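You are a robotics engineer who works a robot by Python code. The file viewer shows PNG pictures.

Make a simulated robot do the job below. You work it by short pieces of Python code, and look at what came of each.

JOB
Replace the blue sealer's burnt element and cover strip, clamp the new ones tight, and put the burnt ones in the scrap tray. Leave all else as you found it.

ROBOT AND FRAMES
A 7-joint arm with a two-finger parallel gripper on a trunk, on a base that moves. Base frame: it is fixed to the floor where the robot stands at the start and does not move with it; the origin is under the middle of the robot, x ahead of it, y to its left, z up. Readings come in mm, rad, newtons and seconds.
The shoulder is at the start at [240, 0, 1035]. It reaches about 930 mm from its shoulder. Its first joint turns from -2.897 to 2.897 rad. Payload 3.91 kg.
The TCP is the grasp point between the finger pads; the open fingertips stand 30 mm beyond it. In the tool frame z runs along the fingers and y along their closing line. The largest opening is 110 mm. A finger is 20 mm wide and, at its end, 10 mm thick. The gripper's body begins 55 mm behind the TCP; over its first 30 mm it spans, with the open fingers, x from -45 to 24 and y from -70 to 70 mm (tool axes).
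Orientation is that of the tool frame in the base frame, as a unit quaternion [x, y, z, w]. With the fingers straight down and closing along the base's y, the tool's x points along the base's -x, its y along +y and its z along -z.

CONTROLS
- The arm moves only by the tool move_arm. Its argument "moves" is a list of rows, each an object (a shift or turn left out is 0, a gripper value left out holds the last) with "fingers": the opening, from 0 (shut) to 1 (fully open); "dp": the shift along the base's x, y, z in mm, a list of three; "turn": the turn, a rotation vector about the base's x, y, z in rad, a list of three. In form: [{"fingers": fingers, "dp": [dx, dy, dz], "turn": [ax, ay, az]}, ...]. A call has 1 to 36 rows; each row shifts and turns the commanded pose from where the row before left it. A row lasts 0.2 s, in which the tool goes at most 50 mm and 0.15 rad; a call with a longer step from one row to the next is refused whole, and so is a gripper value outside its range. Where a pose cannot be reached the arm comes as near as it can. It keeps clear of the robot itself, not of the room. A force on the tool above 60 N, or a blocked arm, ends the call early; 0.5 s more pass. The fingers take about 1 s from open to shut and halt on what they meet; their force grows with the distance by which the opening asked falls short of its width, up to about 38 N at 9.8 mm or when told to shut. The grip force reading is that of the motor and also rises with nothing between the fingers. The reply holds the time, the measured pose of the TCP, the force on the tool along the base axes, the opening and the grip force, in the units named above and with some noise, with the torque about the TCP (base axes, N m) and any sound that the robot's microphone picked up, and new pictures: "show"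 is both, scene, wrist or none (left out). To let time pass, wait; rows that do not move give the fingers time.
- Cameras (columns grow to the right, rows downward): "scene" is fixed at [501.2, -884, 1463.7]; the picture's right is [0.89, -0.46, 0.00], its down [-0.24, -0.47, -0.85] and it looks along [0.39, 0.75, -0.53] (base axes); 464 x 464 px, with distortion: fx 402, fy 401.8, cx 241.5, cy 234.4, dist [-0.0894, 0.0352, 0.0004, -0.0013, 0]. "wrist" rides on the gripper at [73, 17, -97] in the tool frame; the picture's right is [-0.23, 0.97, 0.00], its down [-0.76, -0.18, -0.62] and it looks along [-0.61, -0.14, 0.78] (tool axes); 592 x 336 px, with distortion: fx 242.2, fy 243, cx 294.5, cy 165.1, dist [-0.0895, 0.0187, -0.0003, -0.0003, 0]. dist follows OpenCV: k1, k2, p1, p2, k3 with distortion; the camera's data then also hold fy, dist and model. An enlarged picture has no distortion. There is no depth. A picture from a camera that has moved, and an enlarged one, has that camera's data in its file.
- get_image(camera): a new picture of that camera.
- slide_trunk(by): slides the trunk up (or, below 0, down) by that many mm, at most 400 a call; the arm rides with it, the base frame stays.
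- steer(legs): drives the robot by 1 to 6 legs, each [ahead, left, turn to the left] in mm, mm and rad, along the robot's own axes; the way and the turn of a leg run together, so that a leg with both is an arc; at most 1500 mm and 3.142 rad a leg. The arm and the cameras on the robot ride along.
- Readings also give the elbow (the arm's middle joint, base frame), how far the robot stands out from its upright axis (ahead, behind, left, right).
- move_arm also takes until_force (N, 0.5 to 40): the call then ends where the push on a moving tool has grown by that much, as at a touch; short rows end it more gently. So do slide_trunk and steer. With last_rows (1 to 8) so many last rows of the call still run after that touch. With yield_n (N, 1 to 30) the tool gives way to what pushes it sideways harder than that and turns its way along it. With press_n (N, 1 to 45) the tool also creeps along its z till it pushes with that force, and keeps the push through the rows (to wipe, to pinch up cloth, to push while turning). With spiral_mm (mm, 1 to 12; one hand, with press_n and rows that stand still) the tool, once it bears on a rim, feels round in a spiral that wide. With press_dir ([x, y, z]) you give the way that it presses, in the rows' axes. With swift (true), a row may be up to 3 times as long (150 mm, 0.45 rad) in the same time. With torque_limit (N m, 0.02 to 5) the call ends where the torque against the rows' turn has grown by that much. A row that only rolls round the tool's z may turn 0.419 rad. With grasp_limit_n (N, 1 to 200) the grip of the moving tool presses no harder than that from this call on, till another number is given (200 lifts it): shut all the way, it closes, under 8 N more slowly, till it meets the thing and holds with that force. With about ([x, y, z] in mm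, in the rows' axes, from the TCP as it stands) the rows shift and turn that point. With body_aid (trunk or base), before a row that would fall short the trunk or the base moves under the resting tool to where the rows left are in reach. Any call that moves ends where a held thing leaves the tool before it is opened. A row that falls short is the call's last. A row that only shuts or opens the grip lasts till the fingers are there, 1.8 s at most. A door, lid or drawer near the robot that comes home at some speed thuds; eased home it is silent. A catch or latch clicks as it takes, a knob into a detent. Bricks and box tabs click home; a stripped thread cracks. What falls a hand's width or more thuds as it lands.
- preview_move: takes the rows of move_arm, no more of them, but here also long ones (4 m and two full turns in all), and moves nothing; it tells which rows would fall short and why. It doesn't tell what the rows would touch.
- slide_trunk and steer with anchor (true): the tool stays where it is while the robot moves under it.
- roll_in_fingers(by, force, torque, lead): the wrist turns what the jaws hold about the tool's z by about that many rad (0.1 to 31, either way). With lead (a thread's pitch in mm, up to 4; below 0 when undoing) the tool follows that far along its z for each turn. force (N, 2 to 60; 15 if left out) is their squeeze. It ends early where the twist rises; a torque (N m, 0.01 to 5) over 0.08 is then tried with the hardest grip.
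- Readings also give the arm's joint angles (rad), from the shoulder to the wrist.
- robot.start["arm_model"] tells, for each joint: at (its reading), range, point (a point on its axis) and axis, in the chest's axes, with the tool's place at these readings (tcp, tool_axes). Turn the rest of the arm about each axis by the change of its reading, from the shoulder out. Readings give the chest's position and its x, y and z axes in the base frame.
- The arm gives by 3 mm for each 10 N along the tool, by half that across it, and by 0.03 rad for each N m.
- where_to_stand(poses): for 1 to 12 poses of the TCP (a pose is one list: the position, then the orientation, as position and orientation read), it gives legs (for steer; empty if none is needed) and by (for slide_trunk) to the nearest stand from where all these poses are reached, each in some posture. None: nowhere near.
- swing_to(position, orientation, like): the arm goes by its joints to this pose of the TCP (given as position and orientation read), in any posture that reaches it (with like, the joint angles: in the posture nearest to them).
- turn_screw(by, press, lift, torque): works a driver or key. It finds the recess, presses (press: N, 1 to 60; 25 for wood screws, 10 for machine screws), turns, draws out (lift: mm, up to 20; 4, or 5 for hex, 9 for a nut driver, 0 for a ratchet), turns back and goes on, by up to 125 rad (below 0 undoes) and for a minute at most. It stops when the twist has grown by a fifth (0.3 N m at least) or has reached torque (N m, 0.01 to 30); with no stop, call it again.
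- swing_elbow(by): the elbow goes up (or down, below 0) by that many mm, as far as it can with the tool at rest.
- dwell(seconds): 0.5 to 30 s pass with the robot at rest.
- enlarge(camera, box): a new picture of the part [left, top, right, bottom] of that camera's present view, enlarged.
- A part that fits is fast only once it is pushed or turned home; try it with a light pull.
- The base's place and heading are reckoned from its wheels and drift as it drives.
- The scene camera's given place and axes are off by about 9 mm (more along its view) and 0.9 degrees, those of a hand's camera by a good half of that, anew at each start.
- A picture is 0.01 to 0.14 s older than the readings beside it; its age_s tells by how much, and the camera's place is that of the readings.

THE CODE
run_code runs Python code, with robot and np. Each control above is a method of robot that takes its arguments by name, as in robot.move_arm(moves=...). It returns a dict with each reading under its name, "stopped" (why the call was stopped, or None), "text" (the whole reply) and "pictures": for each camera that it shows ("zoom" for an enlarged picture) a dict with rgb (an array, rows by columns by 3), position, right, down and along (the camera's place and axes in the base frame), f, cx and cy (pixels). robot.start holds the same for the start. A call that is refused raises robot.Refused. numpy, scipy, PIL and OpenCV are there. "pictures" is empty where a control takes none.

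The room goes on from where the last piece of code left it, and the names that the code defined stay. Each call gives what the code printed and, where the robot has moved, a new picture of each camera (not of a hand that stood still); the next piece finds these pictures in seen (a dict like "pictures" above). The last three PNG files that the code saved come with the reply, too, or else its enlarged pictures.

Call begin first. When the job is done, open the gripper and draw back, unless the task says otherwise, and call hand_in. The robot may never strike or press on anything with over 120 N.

Request:
begin()

```text
The code runs in /workdir/runs/start0.
time: 0.0
position: [403.8, 313.2, 1027.4]
orientation: [0.0, 1.0, 0.0, -0.001]
contact_force: [-0.1, -0.2, 0.1]
ft_torque: [0.03, -0.01, 0.0]
grip_width: 110.0
grasp_force: 0.1
joint angles: [-0.024, 1.679, -1.051, 2.149, -1.176, 1.934, -0.866]
elbow: [598.8, 41.0, 1091.9]
trunk travel left (down, up): [-550.0, 132.0]
robot x, y, heading: [-3.6, 1.4, -0.001]
stands out: [664.0, 340.0, 383.0, 340.0]
chest position: [140.4, 0.4, 1035.2]
chest axes: [[1.0, 0.0, 0.0], [0.0, 1.0, 0.0], [0.0, 0.0, 1.0]]
at 0 s; pictures: scene, wrist
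```

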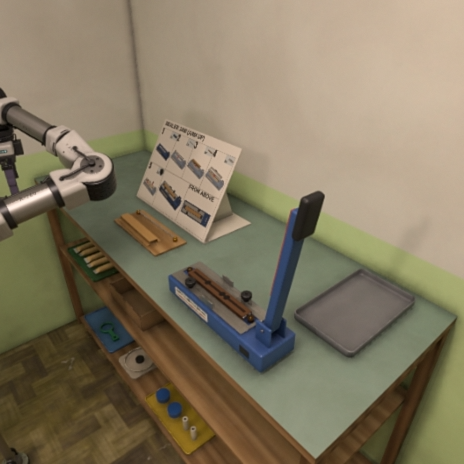

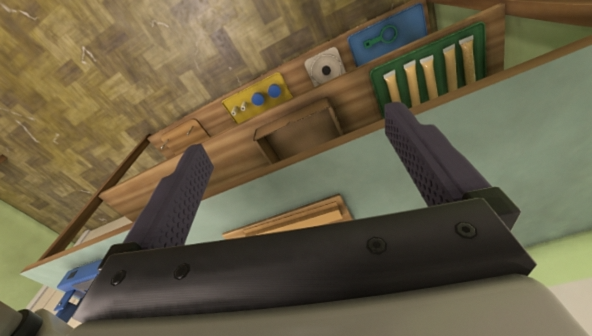

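```python
from PIL import Image
import cv2
def sv(p,name,scale=1):
    im=Image.fromarray(p['rgb'] if isinstance(p,dict) else p)
    if scale!=1: im=im.resize((int(im.width*scale),int(im.height*scale)),Image.LANCZOS)
    im.save(name)
print(robot.start.keys())
print(robot.start['arm_model'])
for i,b in enumerate([[135,115,255,245],[155,240,305,380],[105,195,195,265]]):
    r=robot.enlarge(camera='scene',box=b)
    print(r['pictures']['zoom']['rgb'].shape, {k:v for k,v in r['pictures']['zoom'].items() if k!='rgb'})
    sv(r['pictures']['zoom'],f'z{i}.png',1.5)
```

```text
dict_keys(['stopped', 'text', 'time', 'position', 'orientation', 'contact_force', 'ft_torque', 'grip_width', 'grasp_force', 'joint angles', 'elbow', 'trunk travel left (down, up)', 'robot x, y, heading', 'stands out', 'chest position', 'chest axes', 'pictures', 'arm_model'])
{'at': [-0.02461, 1.67848, -1.05104, 2.14833, -1.17565, 1.93365, -0.86621], 'range': [[-2.86234, 2.86234], [-1.15192, 2.16421], [-2.56563, 2.56563], [0.03491, 2.56563], [-2.86234, 2.86234], [-2.00713, 2.00713], [-3.00197, 3.00197]], 'point': [[100.0, 0.0, 100.0], [100.0, 0.0, 0.0], [207.3, 2.7, 11.6], [455.2, 39.4, 56.1], [413.4, 138.9, 109.7], [265.2, 313.3, 196.6], [265.2, 313.3, 126.6]], 'axis': [[0.0, 0.0, -1.0], [0.0247, -0.9997, 0.0], [0.9939, 0.0245, 0.1076], [-0.0811, -0.4989, 0.8629], [-0.6054, 0.7124, 0.355], [-0.762, -0.6476, 0.0001], [-0.0001, 0.0, -1.0]], 'slides': [False, False, False, False, False, False, False], 'tcp': [265.1, 313.3, -8.4], 'tool_axes': [[-1.0, 0.0001, 0.0001], [0.0001, 1.0, 0.0], [-0.0001, 0.0, -1.0]]}
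(464, 464, 3) {'position': array([ 501.2, -884. , 1463.7]), 'right': array([ 0.89  , -0.4559,  0.    ]), 'down': array([-0.2425, -0.4735, -0.8468]), 'along': array([ 0.3861,  0.7536, -0.532 ]), 'f': 1415.9, 'cx': 397.7, 'cy': 426.3, 'age_s': 0.102}
(464, 464, 3) {'position': array([ 501.2, -884. , 1463.7]), 'right': array([ 0.89  , -0.4559,  0.    ]), 'down': array([-0.2425, -0.4735, -0.8468]), 'along': array([ 0.3861,  0.7536, -0.532 ]), 'f': 1226.2, 'cx': 267.2, 'cy': -1.9, 'age_s': 0.102}
(464, 464, 3) {'position': array([ 501.2, -884. , 1463.7]), 'right': array([ 0.89  , -0.4559,  0.    ]), 'down': array([-0.2425, -0.4735, -0.8468]), 'along': array([ 0.3861,  0.7536, -0.532 ]), 'f': 2042.6, 'cx': 700.2, 'cy': 254.8, 'age_s': 0.102}
at 0 s; pictures: z0.png, z1.png, z2.png
```

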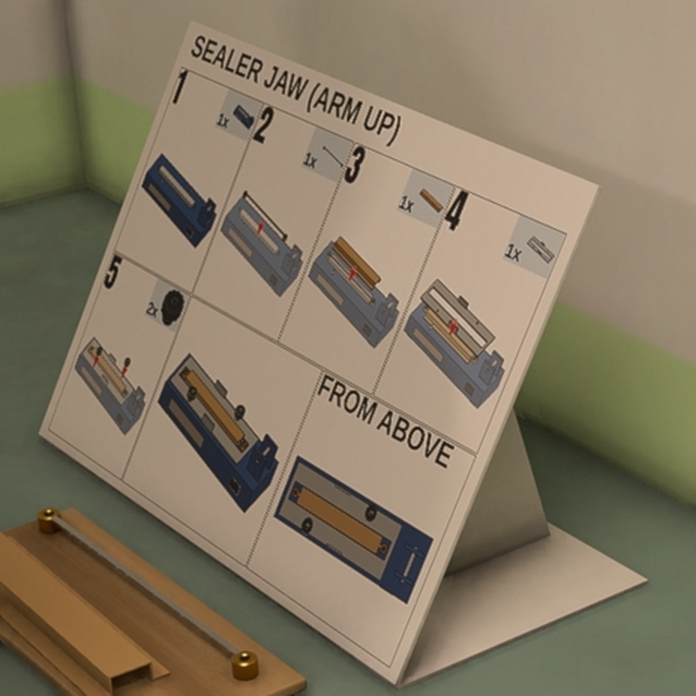

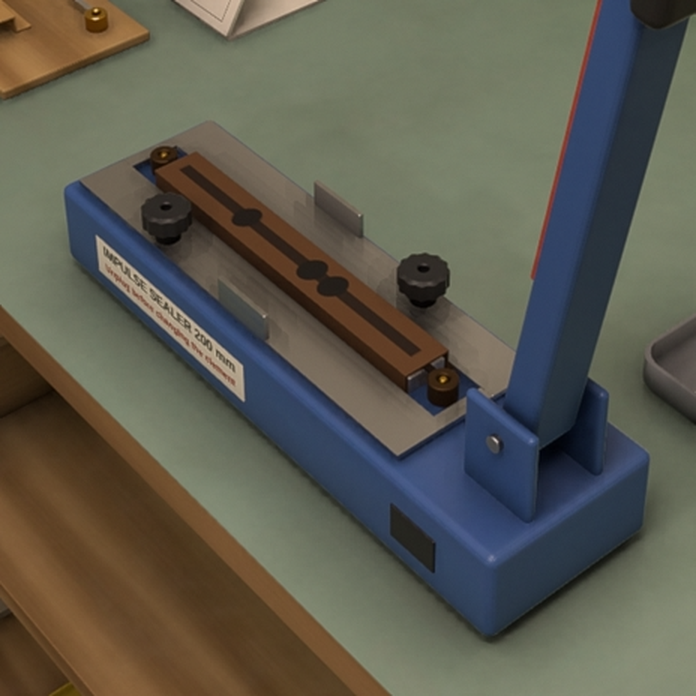

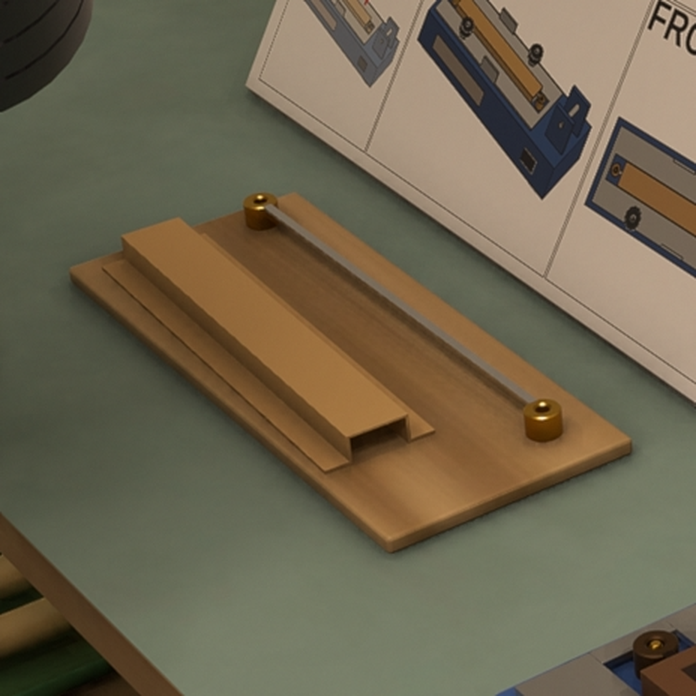

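```python
for i,b in enumerate([[165,255,245,335],[210,280,300,370],[230,170,464,404]]):
    r=robot.enlarge(camera='scene',box=b)
    sv(r['pictures']['zoom'],f'z{i}.png',2)
```

```text
at 0 s; pictures: z0.png, z1.png, z2.png
```

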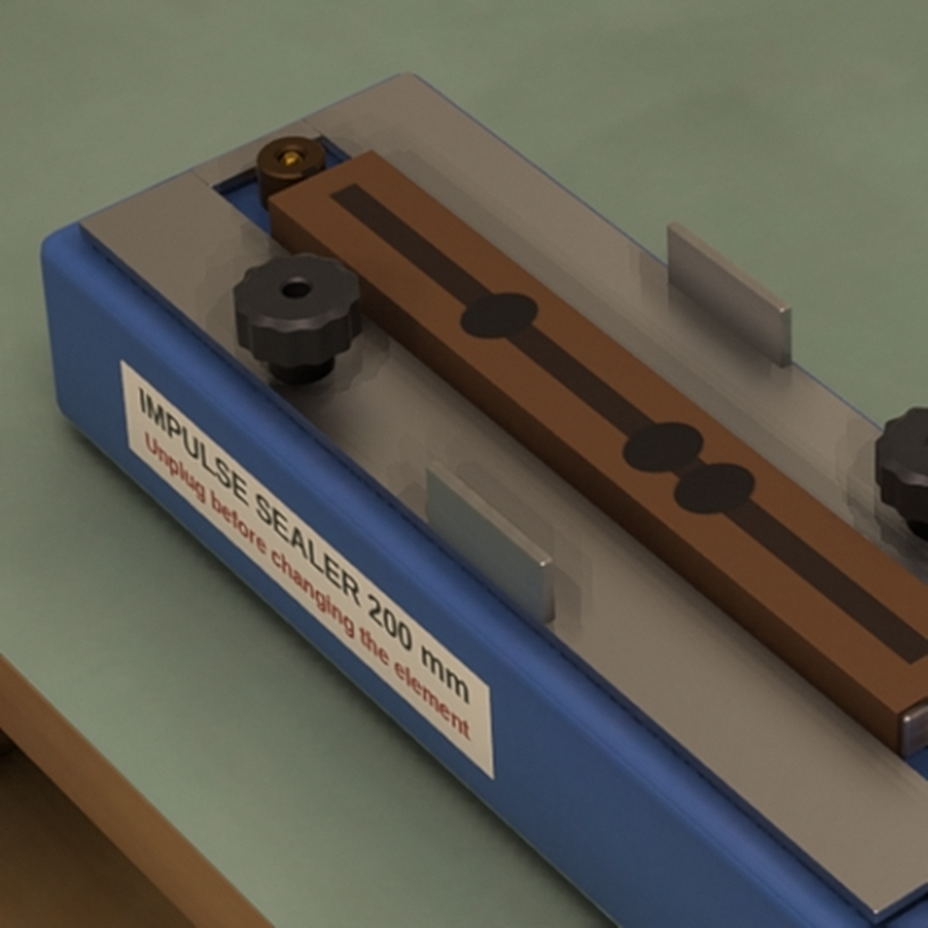

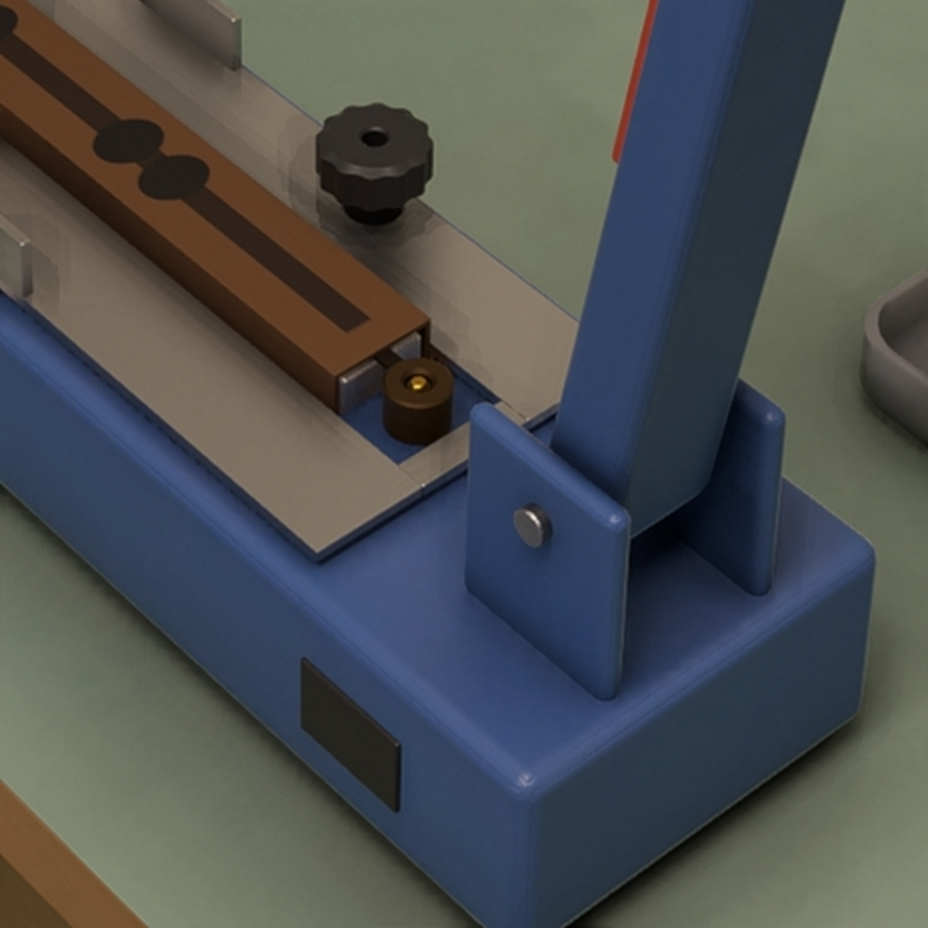

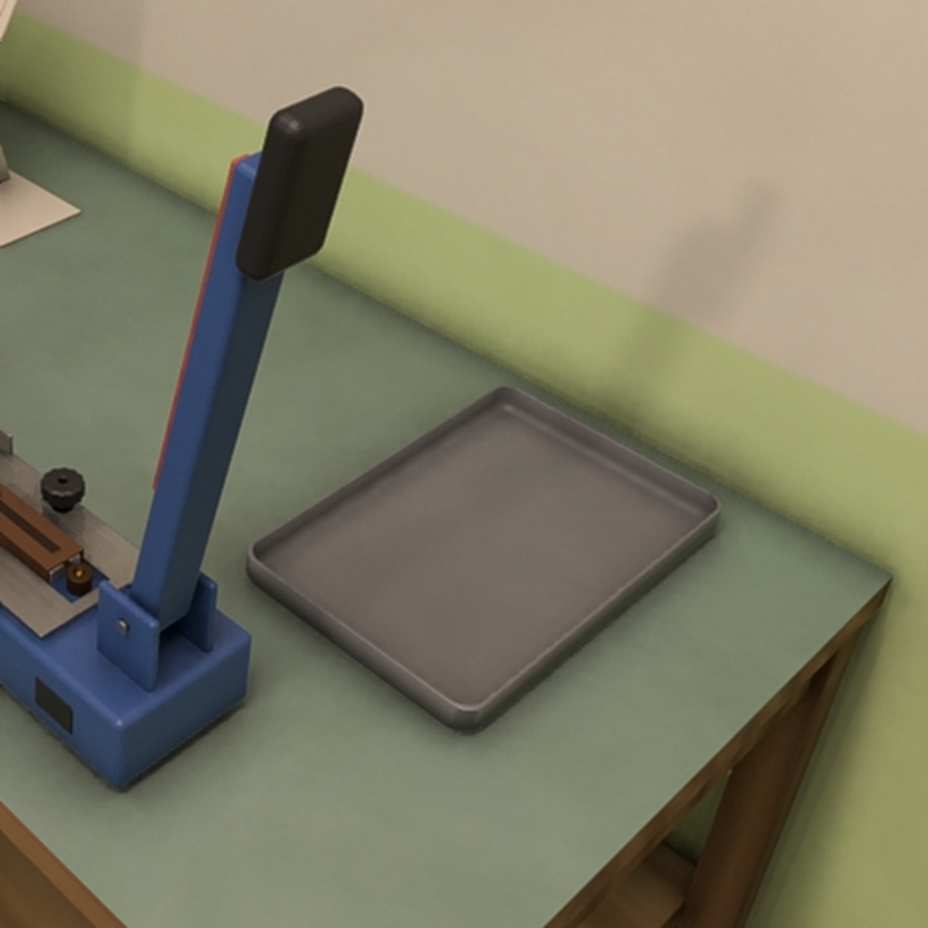

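```python
for i,b in enumerate([[150,120,230,200],[135,160,215,240],[50,230,280,460]]):
    r=robot.enlarge(camera='scene',box=b)
    sv(r['pictures']['zoom'],f'z{i}.png',2)
```

```text
at 0 s; pictures: z0.png, z1.png, z2.png
```

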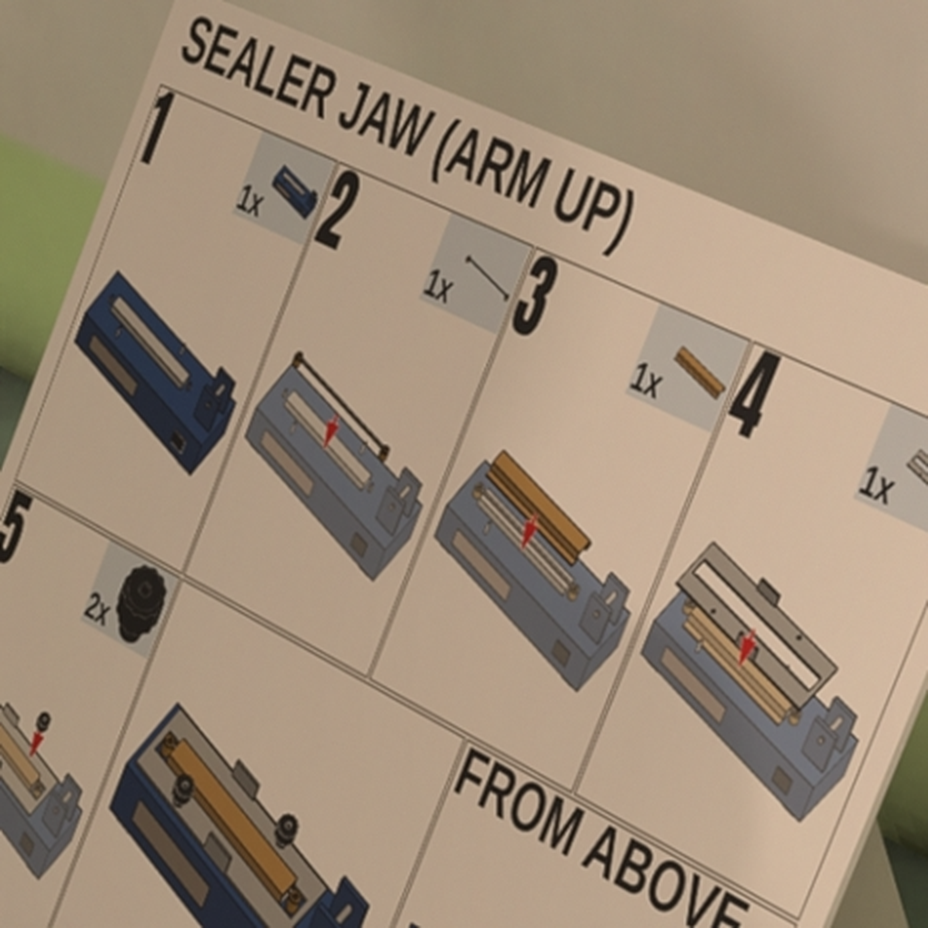

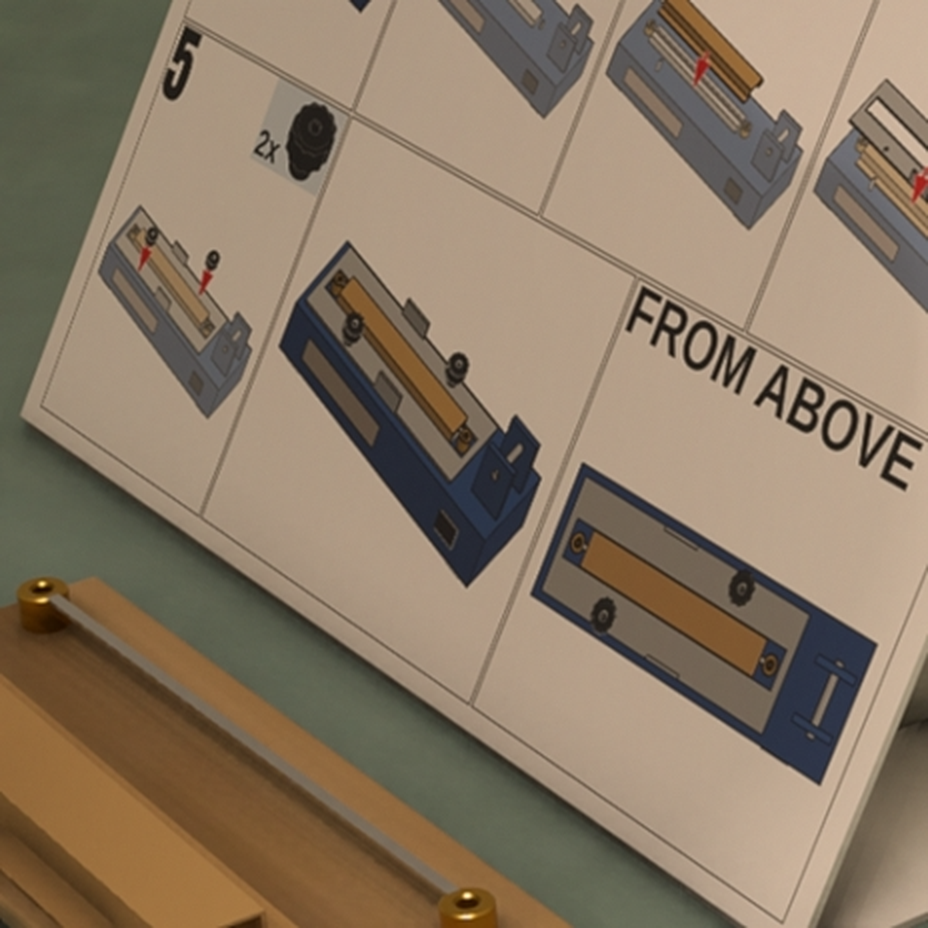

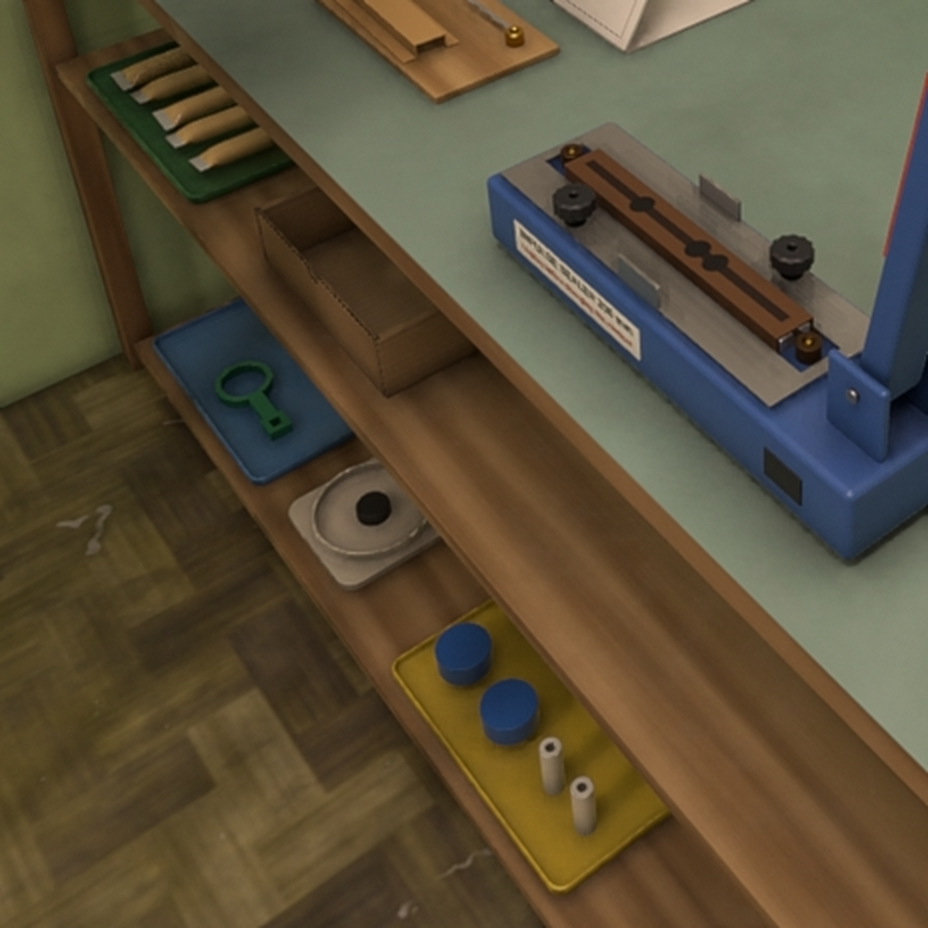

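```python
from scipy.spatial.transform import Rotation as Rot
import copy
np.set_printoptions(precision=2,suppress=True,linewidth=150)
def ray(p,u,v):
    if 'dist' in p and p['dist'] is not None:
        K=np.array([[p['f'],0,p['cx']],[0,p.get('fy',p['f']),p['cy']],[0,0,1]])
        x,y=cv2.undistortPointsIter(np.array([[[u,v]]],float),K,np.array(p['dist'],float),None,None,(cv2.TERM_CRITERIA_COUNT|cv2.TERM_CRITERIA_EPS,50,1e-9))[0,0]
    else:
        x=(u-p['cx'])/p['f']; y=(v-p['cy'])/p['f']
    d=x*np.array(p['right'])+y*np.array(p['down'])+np.array(p['along'])
    return np.array(p['position'],float),d/np.linalg.norm(d)
def onz(p,u,v,z):
    o,d=ray(p,u,v); return o+d*(z-o[2])/d[2]
def proj(p,X):
    X=np.atleast_2d(X)-np.array(p['position'])
    c=np.c_[X@p['right'],X@p['down'],X@p['along']]
    if 'dist' in p and p['dist'] is not None:
        K=np.array([[p['f'],0,p['cx']],[0,p.get('fy',p['f']),p['cy']],[0,0,1]])
        return cv2.projectPoints(c,np.zeros(3),np.zeros(3),K,np.array(p['dist'],float))[0][:,0]
    return np.c_[p['f']*c[:,0]/c[:,2]+p['cx'],p['f']*c[:,1]/c[:,2]+p['cy']]
def tri(rs):
    A=np.zeros((3,3));b=np.zeros(3)
    for o,d in rs:
        M=np.eye(3)-np.outer(d,d);A+=M;b+=M@o
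    X=np.linalg.solve(A,b)
    return X,[float(np.linalg.norm(np.cross(X-o,d))) for o,d in rs]
S0=robot.start['pictures']['scene'];W0=robot.start['pictures']['wrist']
print({k:v for k,v in W0.items() if k!='rgb'})
print(tri([ray(S0,110,260),ray(W0,350,240)]))
# board corner near-left
print('board corner',tri([ray(S0,114.3,222),ray(W0,341,196)]))
print('table corner',tri([ray(S0,316,459),ray(W0,22,273)]))
sv(W0,'w.png',2)
```

```text
{'position': array([ 332.7,  330. , 1125.5]), 'right': array([ 0.23,  0.97, -0.  ]), 'down': array([ 0.76, -0.18,  0.62]), 'along': array([ 0.61, -0.14, -0.78]), 'f': 242.2, 'cx': 294.5, 'cy': 165.1, 'fy': 243.0, 'dist': array([-0.09,  0.02, -0.  , -0.  ,  0.  ]), 'model': 'radial', 'age_s': 0.039}
(array([653.87, 290.41, 794.61]), [112.74183898597524, 112.74183898597514])
board corner (array([656.77, 336.19, 801.  ]), [14.439649118392571, 14.4396491183924])
table corner (array([ 782.28, -624.78,  807.44]), [12.176920068957408, 12.176920068957381])
at 0 s; pictures: w.png
```

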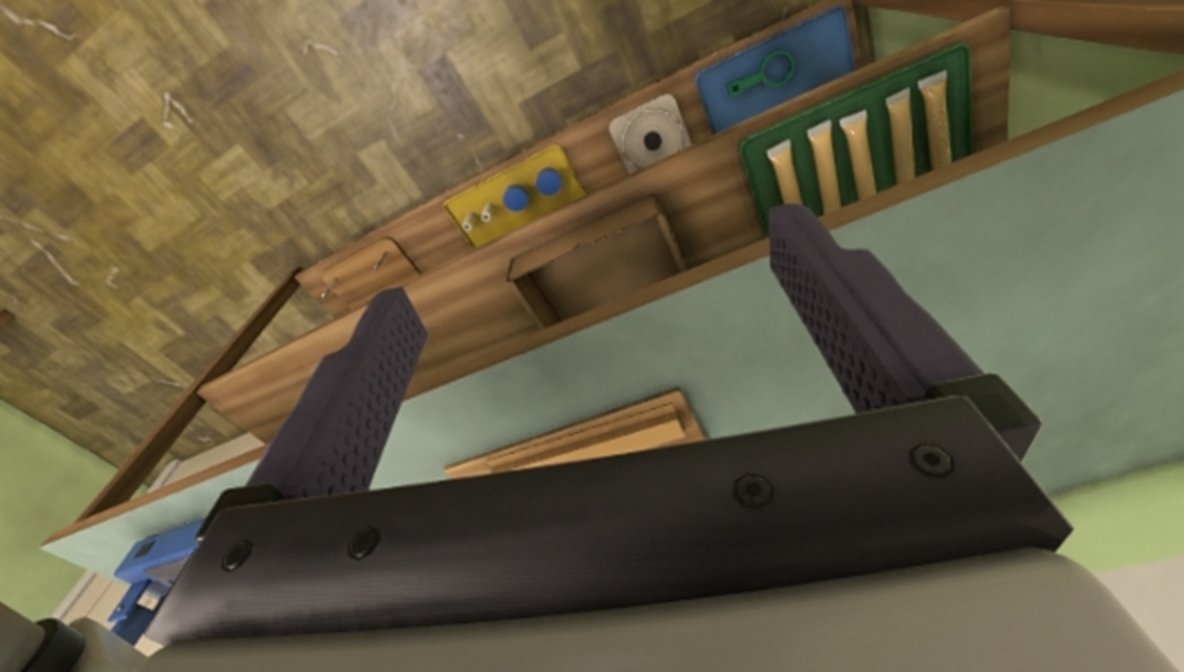

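```python
zt=800
for n,(u,v,z) in dict(tabfront=(316,459,zt),tabright=(456,317,zt),tabl=(60,207,zt),sealer_fr=(261,372,zt),sealer_fl=(170,291,zt),sealer_br=(294,349,zt),
   tray1=(295,316,zt+15),tray2=(349,354,zt+15),tray3=(414,297,zt+15),tray4=(362,269,zt+15),
   board1=(114,222,zt),board2=(155,256,zt),board3=(186,243,zt),board4=(143,211,zt),card1=(136,196,zt),card2=(204,243,zt),card3=(250,223,zt),
   knob1=(190,281,zt+75),knob2=(246,295,zt+75)).items():
    print(n,onz(S0,u,v,z))
print(onz(W0,22,273,zt),onz(W0,590,38,zt),onz(W0,341,196,zt),onz(W0,223,234,zt))
```

```text
tabfront [ 772.7  -627.24  800.  ]
tabright [1270.25 -507.76  800.  ]
tabl [493.67 512.41 800.  ]
sealer_fr [ 779.54 -427.53  800.  ]
sealer_fl [ 697.68 -101.89  800.  ]
sealer_br [ 872.33 -407.15  800.  ]
tray1 [ 920.62 -335.61  815.  ]
tray2 [ 957.9  -483.01  815.  ]
tray3 [1218.72 -417.73  815.  ]
tray4 [1180.8  -268.61  815.  ]
board1 [644.56 315.83 800.  ]
board2 [708.99  65.57 800.  ]
board3 [812.32  88.94 800.  ]
board4 [750.5  345.34 800.  ]
card1 [758.24 470.54 800.  ]
card2 [860.54  64.27 800.  ]
card3 [1039.25  105.59  800.  ]
knob1 [ 728.75 -177.02  875.  ]
knob2 [ 821.85 -280.16  875.  ]
[ 811.7  -660.93  800.  ] [465.59 696.68 800.  ] [677.86 341.01 800.  ] [740.62  69.05 800.  ]
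at 0 s; pictures: none, as the robot has not moved
```

```python
from scipy.optimize import least_squares
AM=robot.start['arm_model']
def fk(q,chest=np.zeros(3),CA=np.eye(3)):
    R=np.eye(3);t=np.zeros(3);pts=[]
    for i in range(7):
        a=np.array(AM['axis'][i]);a=a/np.linalg.norm(a);p=np.array(AM['point'][i])
        pts.append(R@p+t)
        Ri=Rot.from_rotvec(a*(q[i]-AM['at'][i])).as_matrix()
        t=t+R@(p-Ri@p);R=R@Ri
    tcp=R@np.array(AM['tcp'])+t;TA=R@np.array(AM['tool_axes']).T
    return CA@tcp+chest,CA@TA,[CA@p+chest for p in pts]
lo=np.array(AM['range'])[:,0];hi=np.array(AM['range'])[:,1]
def ik(P,R,q0,chest,CA,w=0.3):
    def f(q):
        p,r,_=fk(q,chest,CA)
        return np.r_[p-P,300*Rot.from_matrix(r@R.T).as_rotvec(),w*(q-q0)]
    s=least_squares(f,np.clip(q0,lo+.06,hi-.06),bounds=(lo+.05,hi-.05))
    return s.x,np.linalg.norm(s.fun[:6])
def Rdown(yaw):
    # yaw = direction of the tool's x (camera side) in the base plane
    x=np.array([np.cos(yaw),np.sin(yaw),0]);z=np.array([0,0,-1.]);return np.c_[x,np.cross(z,x),z]
th=0.24;N=np.array([np.cos(th),np.sin(th),0]);T=np.array([-np.sin(th),np.cos(th),0]);Z=np.array([0,0,1.])
def nt(n,t,z):return n*N+t*T+z*Z
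def tont(P):P=np.asarray(P);return np.array([P@N,P@T,P[2]])
CA=np.c_[N,T,Z]
for bn,bt in [(140,-330),(120,-380)]:
  chest=nt(bn+140,bt,1150)
  for nm,P in dict(sealer=(705,-400,890),sealerL=(705,-290,890),above=(705,-400,1000),tray=(950,-610,850),board=(750,20,840),boardfar=(790,130,840)).items():
    q,e=ik(nt(*P),Rdown(th+np.pi/2),np.array([-0.8,1.6,1.3,1.8,1.5,1.6,0]),chest,CA)
    print(nm,q,round(e,1),tont(fk(q,chest,CA)[2][3]))
```

```text
sealer [-1.    1.05  1.54  2.37  1.93  1.96 -2.85] 0.0 [577.21 -85.21 970.99]
sealerL [-1.35  1.11  1.57  2.38  1.9   1.9  -2.55] 0.0 [484.68 -23.61 988.67]
above [-1.01  1.99  1.56  2.37  1.26  1.28 -2.89] 0.0 [ 585.66  -71.2  1296.93]
tray [-0.12  1.3   1.42  1.15  1.88  1.59 -2.58] 0.0 [ 729.9  -323.03 1058.46]
board [-1.65  1.22  1.55  1.73  1.91  1.65 -1.64] 0.0 [ 388.74   10.72 1028.78]
boardfar [-1.48  1.32  1.51  1.25  1.83  1.55 -1.34] 0.0 [ 447.63   14.49 1062.75]
sealer [-1.13  1.05  1.52  2.33  1.94  1.96 -2.68] 0.0 [ 524.56 -112.07  971.13]
sealerL [-1.43  1.16  1.56  2.29  1.88  1.85 -2.39] 0.0 [ 441.89  -57.89 1007.17]
above [-1.13  1.91  1.54  2.33  1.3   1.36 -2.74] 0.0 [ 535.37  -87.29 1270.1 ]
tray [-0.21  1.3   1.43  1.16  1.88  1.59 -2.5 ] 0.0 [ 707.8  -341.41 1058.33]
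board [-1.58  1.27  1.52  1.53  1.88  1.6  -1.51] 0.0 [ 392.54  -35.57 1044.31]
boardfar [-1.34  1.36  1.5   0.93  1.78  1.5  -1.16] 0.0 [ 474.87  -44.62 1077.99]
at 0 s; pictures: none, as the robot has not moved
```

```python
r=robot.slide_trunk(by=90);print(r['text'])
r=robot.steer(legs=[[0,0,0.24],[0,-380,0],[120,0,0]]);print(r['text'])
```

```text
time: 1.8
position: [406.0, 314.1, 1115.6]
orientation: [0.0, 1.0, 0.0, -0.001]
contact_force: [0.1, 0.0, -0.6]
ft_torque: [-0.04, -0.02, 0.02]
grip_width: 110.0
grasp_force: 0.1
joint angles: [-0.024, 1.676, -1.054, 2.15, -1.178, 1.934, -0.866]
elbow: [594.7, 36.9, 1180.9]
trunk travel left (down, up): [-640.0, 42.0]
robot x, y, heading: [-3.6, 1.4, -0.001]
stands out: [665.0, 340.0, 383.0, 340.0]
chest position: [139.5, -0.6, 1127.3]
chest axes: [[1.0, 0.0, -0.0002], [0.0, 1.0, 0.0], [0.0002, 0.0, 1.0]]
time: 7.2
position: [518.5, 68.3, 1117.3]
orientation: [-0.113, 0.994, -0.001, 0.0]
contact_force: [0.2, 1.2, 0.0]
ft_torque: [-0.04, 0.01, 0.01]
grip_width: 110.0
grasp_force: 0.2
joint angles: [-0.024, 1.677, -1.052, 2.15, -1.178, 1.934, -0.866]
elbow: [763.5, -155.1, 1181.7]
trunk travel left (down, up): [-641.0, 41.0]
robot x, y, heading: [194.1, -332.6, 0.23]
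stands out: [665.0, 340.0, 383.0, 340.0]
chest position: [331.3, -297.8, 1125.1]
chest axes: [[0.9742, 0.2256, -0.0006], [-0.2256, 0.9742, -0.0002], [0.0005, 0.0003, 1.0]]
at 7 s; pictures: scene, wrist
```

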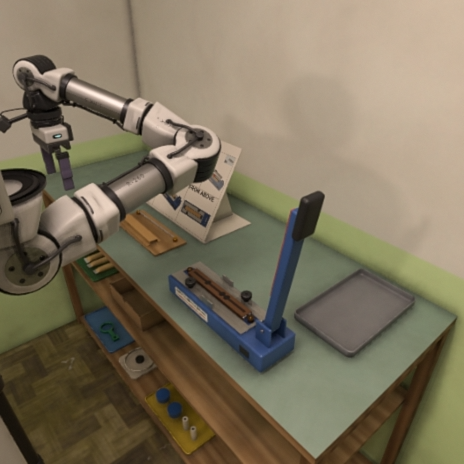

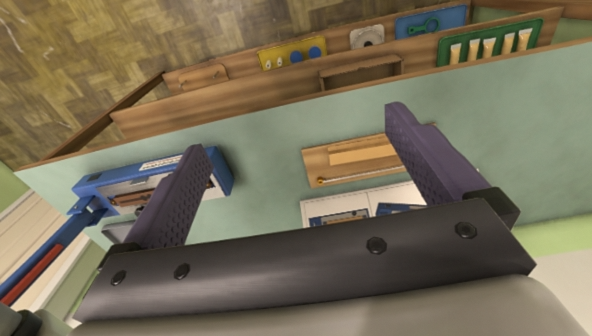

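```python
def st():
    global last
    last=robot.dwell(seconds=0.5);return last
def chestof(r): return np.array(r['chest position']),np.array(r['chest axes']).T
ch,CA=chestof(r);q0=np.array(r['joint angles'])
print(fk(q0,ch,CA)[0],r['position'])
for P,yaw in [((560,-150,1120),th+np.pi/2),((620,-200,1100),th+np.pi/2)]:
  for seed in ([-1.5,1.9,1.3,2.1,1.5,1.6,-2],[-1.5,1.9,1.3,2.1,-1.5,-1.6,1]):
    q,e=ik(nt(*P),Rdown(yaw),np.array(seed),ch,CA)
    print(P,q,e)
    for s in np.linspace(0,1,7):
        p,_,pts=fk(q0+(q-q0)*s,ch,CA);print('   ',tont(p),tont(pts[3]),tont(pts[5]))
```

```text
[ 519.17   67.11 1115.73] [518.5, 68.3, 1117.3]
(560, -150, 1120) [-2.01  1.76  1.01  2.29  1.04  1.84 -1.99] 0.00030049581887945927
    [ 520.24  -58.22 1115.73] [ 706.8  -334.47 1180.36] [ 520.19  -58.19 1320.73]
    [ 366.65 -100.19 1214.18] [ 677.02 -228.88 1194.79] [ 417.33 -102.79 1412.8 ]
    [ 303.09 -222.57 1283.28] [ 618.87 -140.04 1206.08] [ 377.95 -189.89 1471.3 ]
    [ 352.13 -337.29 1306.66] [ 539.21  -73.28 1213.53] [ 409.14 -266.41 1490.38]
    [ 466.79 -366.22 1279.95] [ 444.41  -32.07 1216.88] [ 482.43 -288.62 1469.05]
    [ 560.3  -288.52 1211.82] [ 340.61  -19.39 1216.37] [ 548.25 -242.49 1411.22]
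    [ 560. -150. 1120.] [ 234.9   -38.06 1212.69] [ 560.   -150.09 1325.  ]
(560, -150, 1120) [-1.98  1.72  1.    2.29 -2.08 -1.88  1.13] 0.00033090525969392716
    [ 520.24  -58.22 1115.73] [ 706.8  -334.47 1180.36] [ 520.19  -58.19 1320.73]
    [ 313.89   27.95 1293.08] [ 678.03 -230.04 1192.38] [ 420.08 -101.7  1411.14]
    [ 194.3  -126.99 1526.49] [ 621.52 -141.54 1201.33] [ 382.01 -185.8  1468.8 ]
    [ 324.97 -373.91 1634.06] [ 543.65  -74.12 1206.52] [ 411.98 -259.49 1487.89]
    [ 589.37 -446.44 1524.98] [ 450.35  -31.39 1207.69] [ 482.48 -281.32 1467.23]
    [ 699.76 -305.79 1292.27] [ 347.47  -16.49 1205.04] [ 546.52 -238.01 1410.38]
    [ 560. -150. 1120.] [ 241.89  -32.44 1199.21] [ 559.99 -150.09 1325.  ]
(620, -200, 1100) [-1.79  1.84  1.12  2.28  1.07  1.72 -2.17] 0.00022568895622430076
    [ 520.24  -58.22 1115.73] [ 706.8  -334.47 1180.36] [ 520.19  -58.19 1320.73]
    [ 371.01 -101.87 1221.08] [ 680.99 -241.15 1199.59] [ 424.45 -110.76 1418.79]
    [ 305.84 -229.75 1293.51] [ 633.15 -161.62 1215.24] [ 389.75 -206.39 1479.08]
    [ 353.65 -358.84 1314.58] [ 568.55  -98.65 1226.54] [ 425.77 -294.25 1495.27]
    [ 476.58 -407.3  1280.11] [ 491.1   -53.81 1233.3 ] [ 508.08 -329.35 1467.07]
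    [ 591.57 -342.96 1201.4 ] [ 403.78  -29.01 1235.94] [ 589.21 -292.67 1400.12]
    [ 620. -200. 1100.] [ 309.96  -27.22 1235.39] [ 620.   -200.09 1305.  ]
(620, -200, 1100) [-1.77  1.79  1.1   2.28 -2.05 -1.76  0.95] 0.00024727470186717025
    [ 520.24  -58.22 1115.73] [ 706.8  -334.47 1180.36] [ 520.19  -58.19 1320.73]
    [ 328.22   24.48 1297.81] [ 681.97 -242.16 1196.91] [ 427.34 -109.62 1417.04]
    [ 210.7  -128.88 1530.78] [ 635.69 -162.87 1209.98] [ 394.32 -202.14 1476.56]
    [ 325.97 -392.41 1634.97] [ 572.73  -99.26 1218.81] [ 429.48 -286.89 1492.93]
    [ 587.66 -502.31 1521.01] [ 496.66  -53.02 1223.19] [ 509.07 -321.28 1465.57]
    [ 726.85 -380.86 1281.17] [ 410.21  -26.25 1223.49] [ 588.04 -287.42 1399.61]
    [ 620. -200. 1100.] [ 316.62  -22.07 1220.58] [ 619.99 -200.09 1305.  ]
at 7 s; pictures: none, as the robot has not moved
```

```python
def quat(R):return Rot.from_matrix(R).as_quat().tolist()
P=nt(620,-200,1100);R=Rdown(th+np.pi/2)
q,e=ik(P,R,np.array([-1.5,1.9,1.3,2.1,1.5,1.6,-2]),ch,CA)
try:
    r=robot.swing_to(position=P.tolist(),orientation=quat(R),like=q.tolist());print(r['text'])
except robot.Refused as ex: print('refused',ex)
```

```text
refused it found no way there; nothing moved
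at 7 s; pictures: scene, wrist
```

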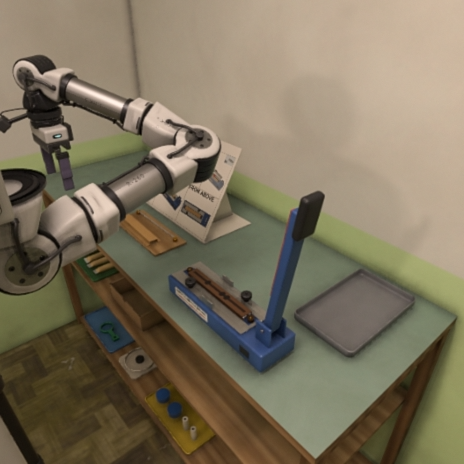

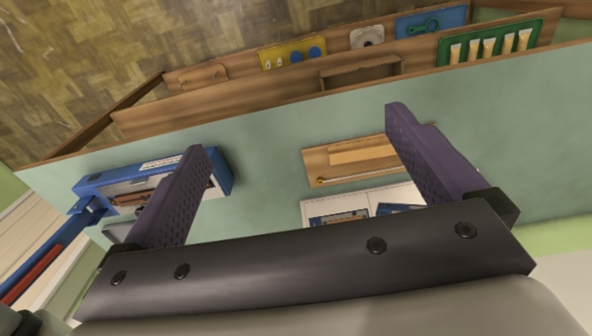

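```python
qg=q.copy()
way=[q0,np.array([-0.5,1.7,-0.6,1.6,-0.7,1.8,-1.1]),np.array([-0.85,1.7,0,1.35,0,1.7,-1.4]),np.array([-1.3,1.75,0.6,1.7,0.65,1.75,-1.8]),qg]
for a,b in zip(way[:-1],way[1:]):
    for s in (0,.5,1):
        p,Rr,pts=fk(a+(b-a)*s,ch,CA);print('   ',tont(p),tont(pts[3]),tont(pts[5]),Rr[:,2])
    print()
```

```text
[ 520.24  -58.22 1115.73] [ 706.8  -334.47 1180.36] [ 520.19  -58.19 1320.73] [ 0. -0. -1.]
    [ 446.74   -8.4  1232.38] [ 688.36 -256.47 1190.82] [ 525.46  -29.37 1420.49] [-0.4   0.01 -0.92]
    [ 390.44   -7.63 1365.53] [ 653.8  -186.1  1200.06] [ 546.24  -12.55 1498.67] [-0.74 -0.16 -0.65]

    [ 390.44   -7.63 1365.53] [ 653.8  -186.1  1200.06] [ 546.24  -12.55 1498.67] [-0.74 -0.16 -0.65]
    [ 394.51 -112.18 1487.73] [ 622.66 -144.02 1204.61] [ 578.21  -45.76 1549.91] [-0.79 -0.53 -0.3 ]
    [ 495.58 -208.99 1553.83] [ 586.89 -107.29 1206.19] [ 632.61  -56.72 1561.45] [-0.47 -0.88 -0.04]

    [ 495.58 -208.99 1553.83] [ 586.89 -107.29 1206.19] [ 632.61  -56.72 1561.45] [-0.47 -0.88 -0.04]
    [ 580.92 -308.86 1489.36] [ 530.68  -68.   1213.45] [ 622.6  -120.74 1559.33] [ 0.02 -0.94 -0.34]
    [ 674.95 -303.8  1367.55] [ 467.63  -39.62 1217.72] [ 645.82 -158.51 1509.21] [ 0.31 -0.65 -0.69]

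    [ 674.95 -303.8  1367.55] [ 467.63  -39.62 1217.72] [ 645.82 -158.51 1509.21] [ 0.31 -0.65 -0.69]
    [ 678.19 -262.23 1229.81] [ 390.05  -24.49 1227.34] [ 644.31 -194.64 1420.36] [ 0.24 -0.28 -0.93]
    [ 620. -200. 1100.] [ 309.96  -27.22 1235.39] [ 620.   -200.09 1305.  ] [ 0.  0. -1.]
at 7 s; pictures: none, as the robot has not moved
```

```python
for w in way[1:]:
    ch,CA=chestof(r)
    p,Rr,_=fk(w,ch,CA)
    try:
        r=robot.swing_to(position=p.tolist(),orientation=quat(Rr),like=w.tolist())
        print(r['stopped'],r['joint angles'],tont(r['position']),tont(r['elbow']))
    except robot.Refused as ex:
        print('refused',ex);break
print(r['text'])
```

```text
None [-0.066, 2.147, -1.056, 1.607, -0.148, 1.543, -1.649] [ 390.69   -7.59 1365.8 ] [ 640.07 -319.2  1336.3 ]
refused it found no way there; nothing moved
time: 9.2
position: [381.3, 85.5, 1365.8]
orientation: [-0.378, 0.826, 0.092, -0.408]
contact_force: [0.4, -1.2, -0.2]
ft_torque: [-0.02, -0.01, 0.05]
grip_width: 110.0
grasp_force: 0.1
joint angles: [-0.066, 2.147, -1.056, 1.607, -0.148, 1.543, -1.649]
elbow: [697.6, -157.9, 1336.3]
trunk travel left (down, up): [-641.0, 41.0]
robot x, y, heading: [194.7, -328.2, 0.226]
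stands out: [605.0, 340.0, 424.0, 340.0]
chest position: [331.7, -297.5, 1126.4]
chest axes: [[0.9742, 0.2256, 0.0001], [-0.2256, 0.9742, 0.0001], [-0.0001, -0.0001, 1.0]]
at 9 s; pictures: scene, wrist
```

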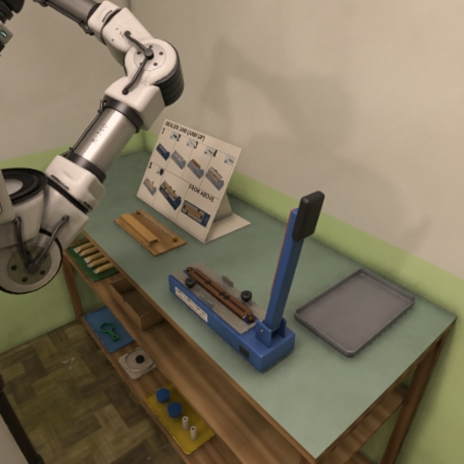

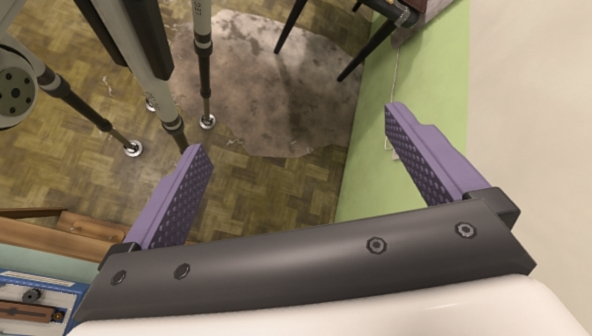

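```python
r=robot.swing_elbow(by=-200);print(r['text']);print(tont(r['elbow']))
```

```text
time: 11.0
position: [381.4, 85.1, 1364.1]
orientation: [-0.377, 0.826, 0.093, -0.408]
contact_force: [-1.1, 0.3, 0.3]
ft_torque: [0.01, -0.03, -0.03]
grip_width: 110.0
grasp_force: 0.1
joint angles: [-0.728, 1.56, -0.361, 1.621, -0.899, 1.984, -0.906]
elbow: [626.7, 25.8, 1159.2]
out of reach, approached as far as the arm can: row 1
trunk travel left (down, up): [-641.0, 41.0]
robot x, y, heading: [194.6, -328.3, 0.226]
stands out: [575.0, 340.0, 424.0, 340.0]
chest position: [330.7, -297.8, 1130.9]
chest axes: [[0.9742, 0.2256, 0.0002], [-0.2256, 0.9742, 0.0003], [-0.0001, -0.0003, 1.0]]
[ 614.87 -123.91 1159.2 ]
at 11 s; pictures: scene, wrist
```

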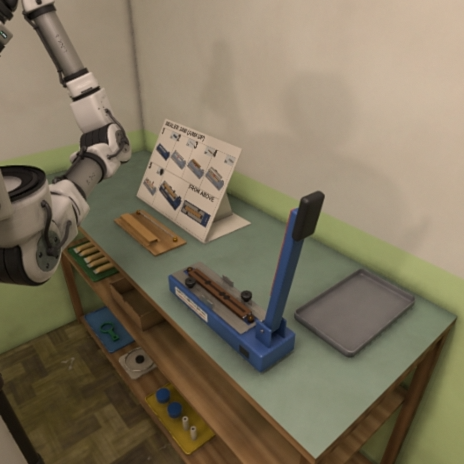

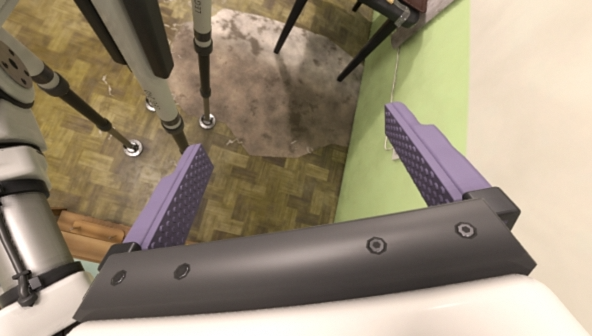

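```python
def pose(r):return np.array(r['position'],float),Rot.from_quat(r['orientation']).as_matrix()
def rows_between(P0,R0,P1,R1,step=45,rstep=0.13,fingers=None):
    dp=P1-P0;rv=Rot.from_matrix(R1@R0.T).as_rotvec()
    n=int(max(1,np.ceil(np.linalg.norm(dp)/step),np.ceil(np.linalg.norm(rv)/rstep)))
    row={'dp':(dp/n).tolist(),'turn':(rv/n).tolist()}
    if fingers is not None:row['fingers']=fingers
    return [dict(row) for _ in range(n)]
def follow(qa,qb,k=4):
    global r
    ch,CA=chestof(r);P0,R0=pose(r);rows=[]
    for s in np.linspace(0,1,k+1)[1:]:
        P1,R1,_=fk(qa+(qb-qa)*s,ch,CA);rows+=rows_between(P0,R0,P1,R1);P0,R0=P1,R1
    r=robot.move_arm(moves=rows);print(r['stopped'],r['joint angles'],tont(r['position']),tont(r['elbow']))
follow(np.array(r['joint angles']),way[2])
print(r['text'])
```

```text
None [-0.918, 1.702, 0.079, 1.356, -0.072, 1.703, -1.326] [ 495.66 -210.55 1559.8 ] [ 571.14  -94.37 1213.1 ]
time: 14.0
position: [531.5, -86.7, 1559.8]
orientation: [0.684, -0.234, -0.11, 0.682]
contact_force: [0.1, -1.1, -1.1]
ft_torque: [0.01, -0.01, -0.03]
grip_width: 110.0
grasp_force: 0.0
joint angles: [-0.918, 1.702, 0.079, 1.356, -0.072, 1.703, -1.326]
elbow: [577.2, 44.1, 1213.1]
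joints allow a turn about the tool's z of: [5.061, -2.269]
trunk travel left (down, up): [-646.0, 37.0]
robot x, y, heading: [194.7, -328.2, 0.226]
stands out: [569.0, 340.0, 372.0, 340.0]
chest position: [330.1, -296.2, 1131.3]
chest axes: [[0.9742, 0.2256, 0.0001], [-0.2256, 0.9742, -0.0001], [-0.0001, 0.0, 1.0]]
at 14 s; pictures: scene, wrist
```

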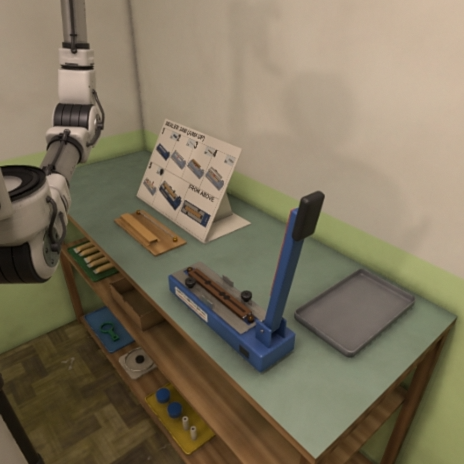

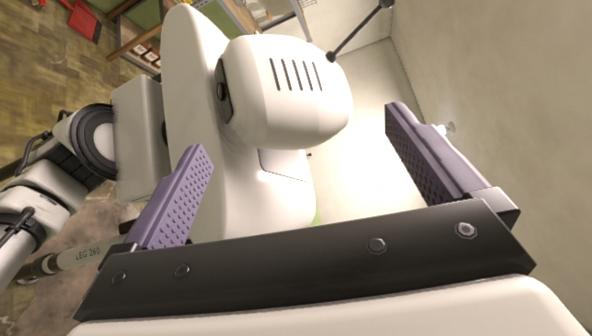

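```python
follow(np.array(r['joint angles']),way[3])
if r['stopped'] is None and r['joint angles'][2]>0.3:
    follow(np.array(r['joint angles']),qg)
print(r['text'])
```

```text
None [-1.375, 1.796, 0.661, 1.7, 0.585, 1.698, -1.724] [ 674.3  -301.73 1374.5 ] [ 444.63  -36.23 1239.6 ]
None [-1.817, 1.869, 1.117, 2.276, 1.049, 1.698, -2.149] [ 617.64 -197.99 1105.5 ] [ 304.34  -30.21 1247.  ]
time: 20.2
position: [647.0, -45.5, 1105.5]
orientation: [0.616, 0.788, 0.001, 0.0]
contact_force: [-0.8, -0.4, -0.2]
ft_torque: [-0.02, 0.0, 0.03]
grip_width: 110.0
grasp_force: 0.0
joint angles: [-1.817, 1.869, 1.117, 2.276, 1.049, 1.698, -2.149]
elbow: [302.8, 43.0, 1247.0]
joints allow a turn about the tool's z of: [5.236, -0.349]
trunk travel left (down, up): [-640.0, 42.0]
robot x, y, heading: [194.6, -328.2, 0.226]
stands out: [575.0, 340.0, 414.0, 340.0]
chest position: [331.5, -298.4, 1126.8]
chest axes: [[0.9742, 0.2256, 0.0001], [-0.2256, 0.9742, 0.0], [-0.0001, 0.0, 1.0]]
at 20 s; pictures: scene, wrist
```

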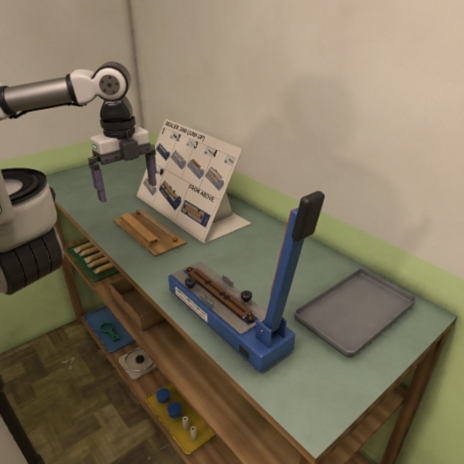

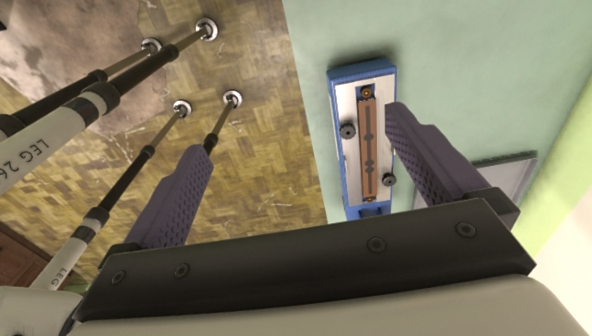

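```python
def goto(P,R=None,fingers=None,step=45,rstep=0.13,fix=1,tol=0.6,**kw):
    global r
    P0,R0=pose(r)
    if R is None:R=R0
    P=np.array(P,float)
    rows=rows_between(P0,R0,P,R,step,rstep,fingers)
    while rows:
        r=robot.move_arm(moves=rows[:36],**kw);rows=rows[36:]
        if r['stopped']:print('STOP',r['stopped'],r['text']);return False
    for i in range(fix):
        r=robot.dwell(seconds=0.5)
        P0,R0=pose(r)
        if np.linalg.norm(P-P0)>tol or Rot.from_matrix(R@R0.T).magnitude()>0.004:
            if np.linalg.norm(P-P0)>15: print('far off',r['text']);return False
            r=robot.move_arm(moves=rows_between(P0,R0,P,R,step,rstep),**kw)
    if 'out of reach' in r['text']:print(r['text'])
    return True
def rep():
    P,R=pose(r);x=R[:,0]
    print('ntz',tont(P),'yaw-th',round(np.arctan2(x[1],x[0])-th,4),'zaxis',np.round(tont(R[:,2])*1000)/1,'F',tont(r['contact_force']),'w',r['grip_width'],'g',r['grasp_force'],'q',r['joint angles'],'elb',tont(r['elbow']),r['stopped'])
shots={}
def zoom(name,box,cam='wrist',scale=None):
    z=robot.enlarge(camera=cam,box=[int(b) for b in box]);p=z['pictures']['zoom'];p['cam']=cam;p['tcp']=pose(r)
    shots[name]=p
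    sv(p,name+'.png',scale or 2);return p
goto(nt(705,-330,1000),Rdown(th+np.pi/2));rep()
p=zoom('a0',[150,0,450,230]);print(p['rgb'].shape,p['f'],p['cx'],p['cy'])
```

```text
ntz [ 705.27 -329.18 1001.4 ] yaw-th 1.569 zaxis [    2.     1. -1000.] F [ 0.27 -0.58  0.6 ] w 110.0 g 0.0 q [-1.309, 1.906, 1.471, 2.279, 1.253, 1.428, -2.546] elb [ 476.21  -50.24 1246.6 ] None
(335, 592, 3) 331.1 287.1 242.1
at 23 s; pictures: scene, wrist, a0.png
```

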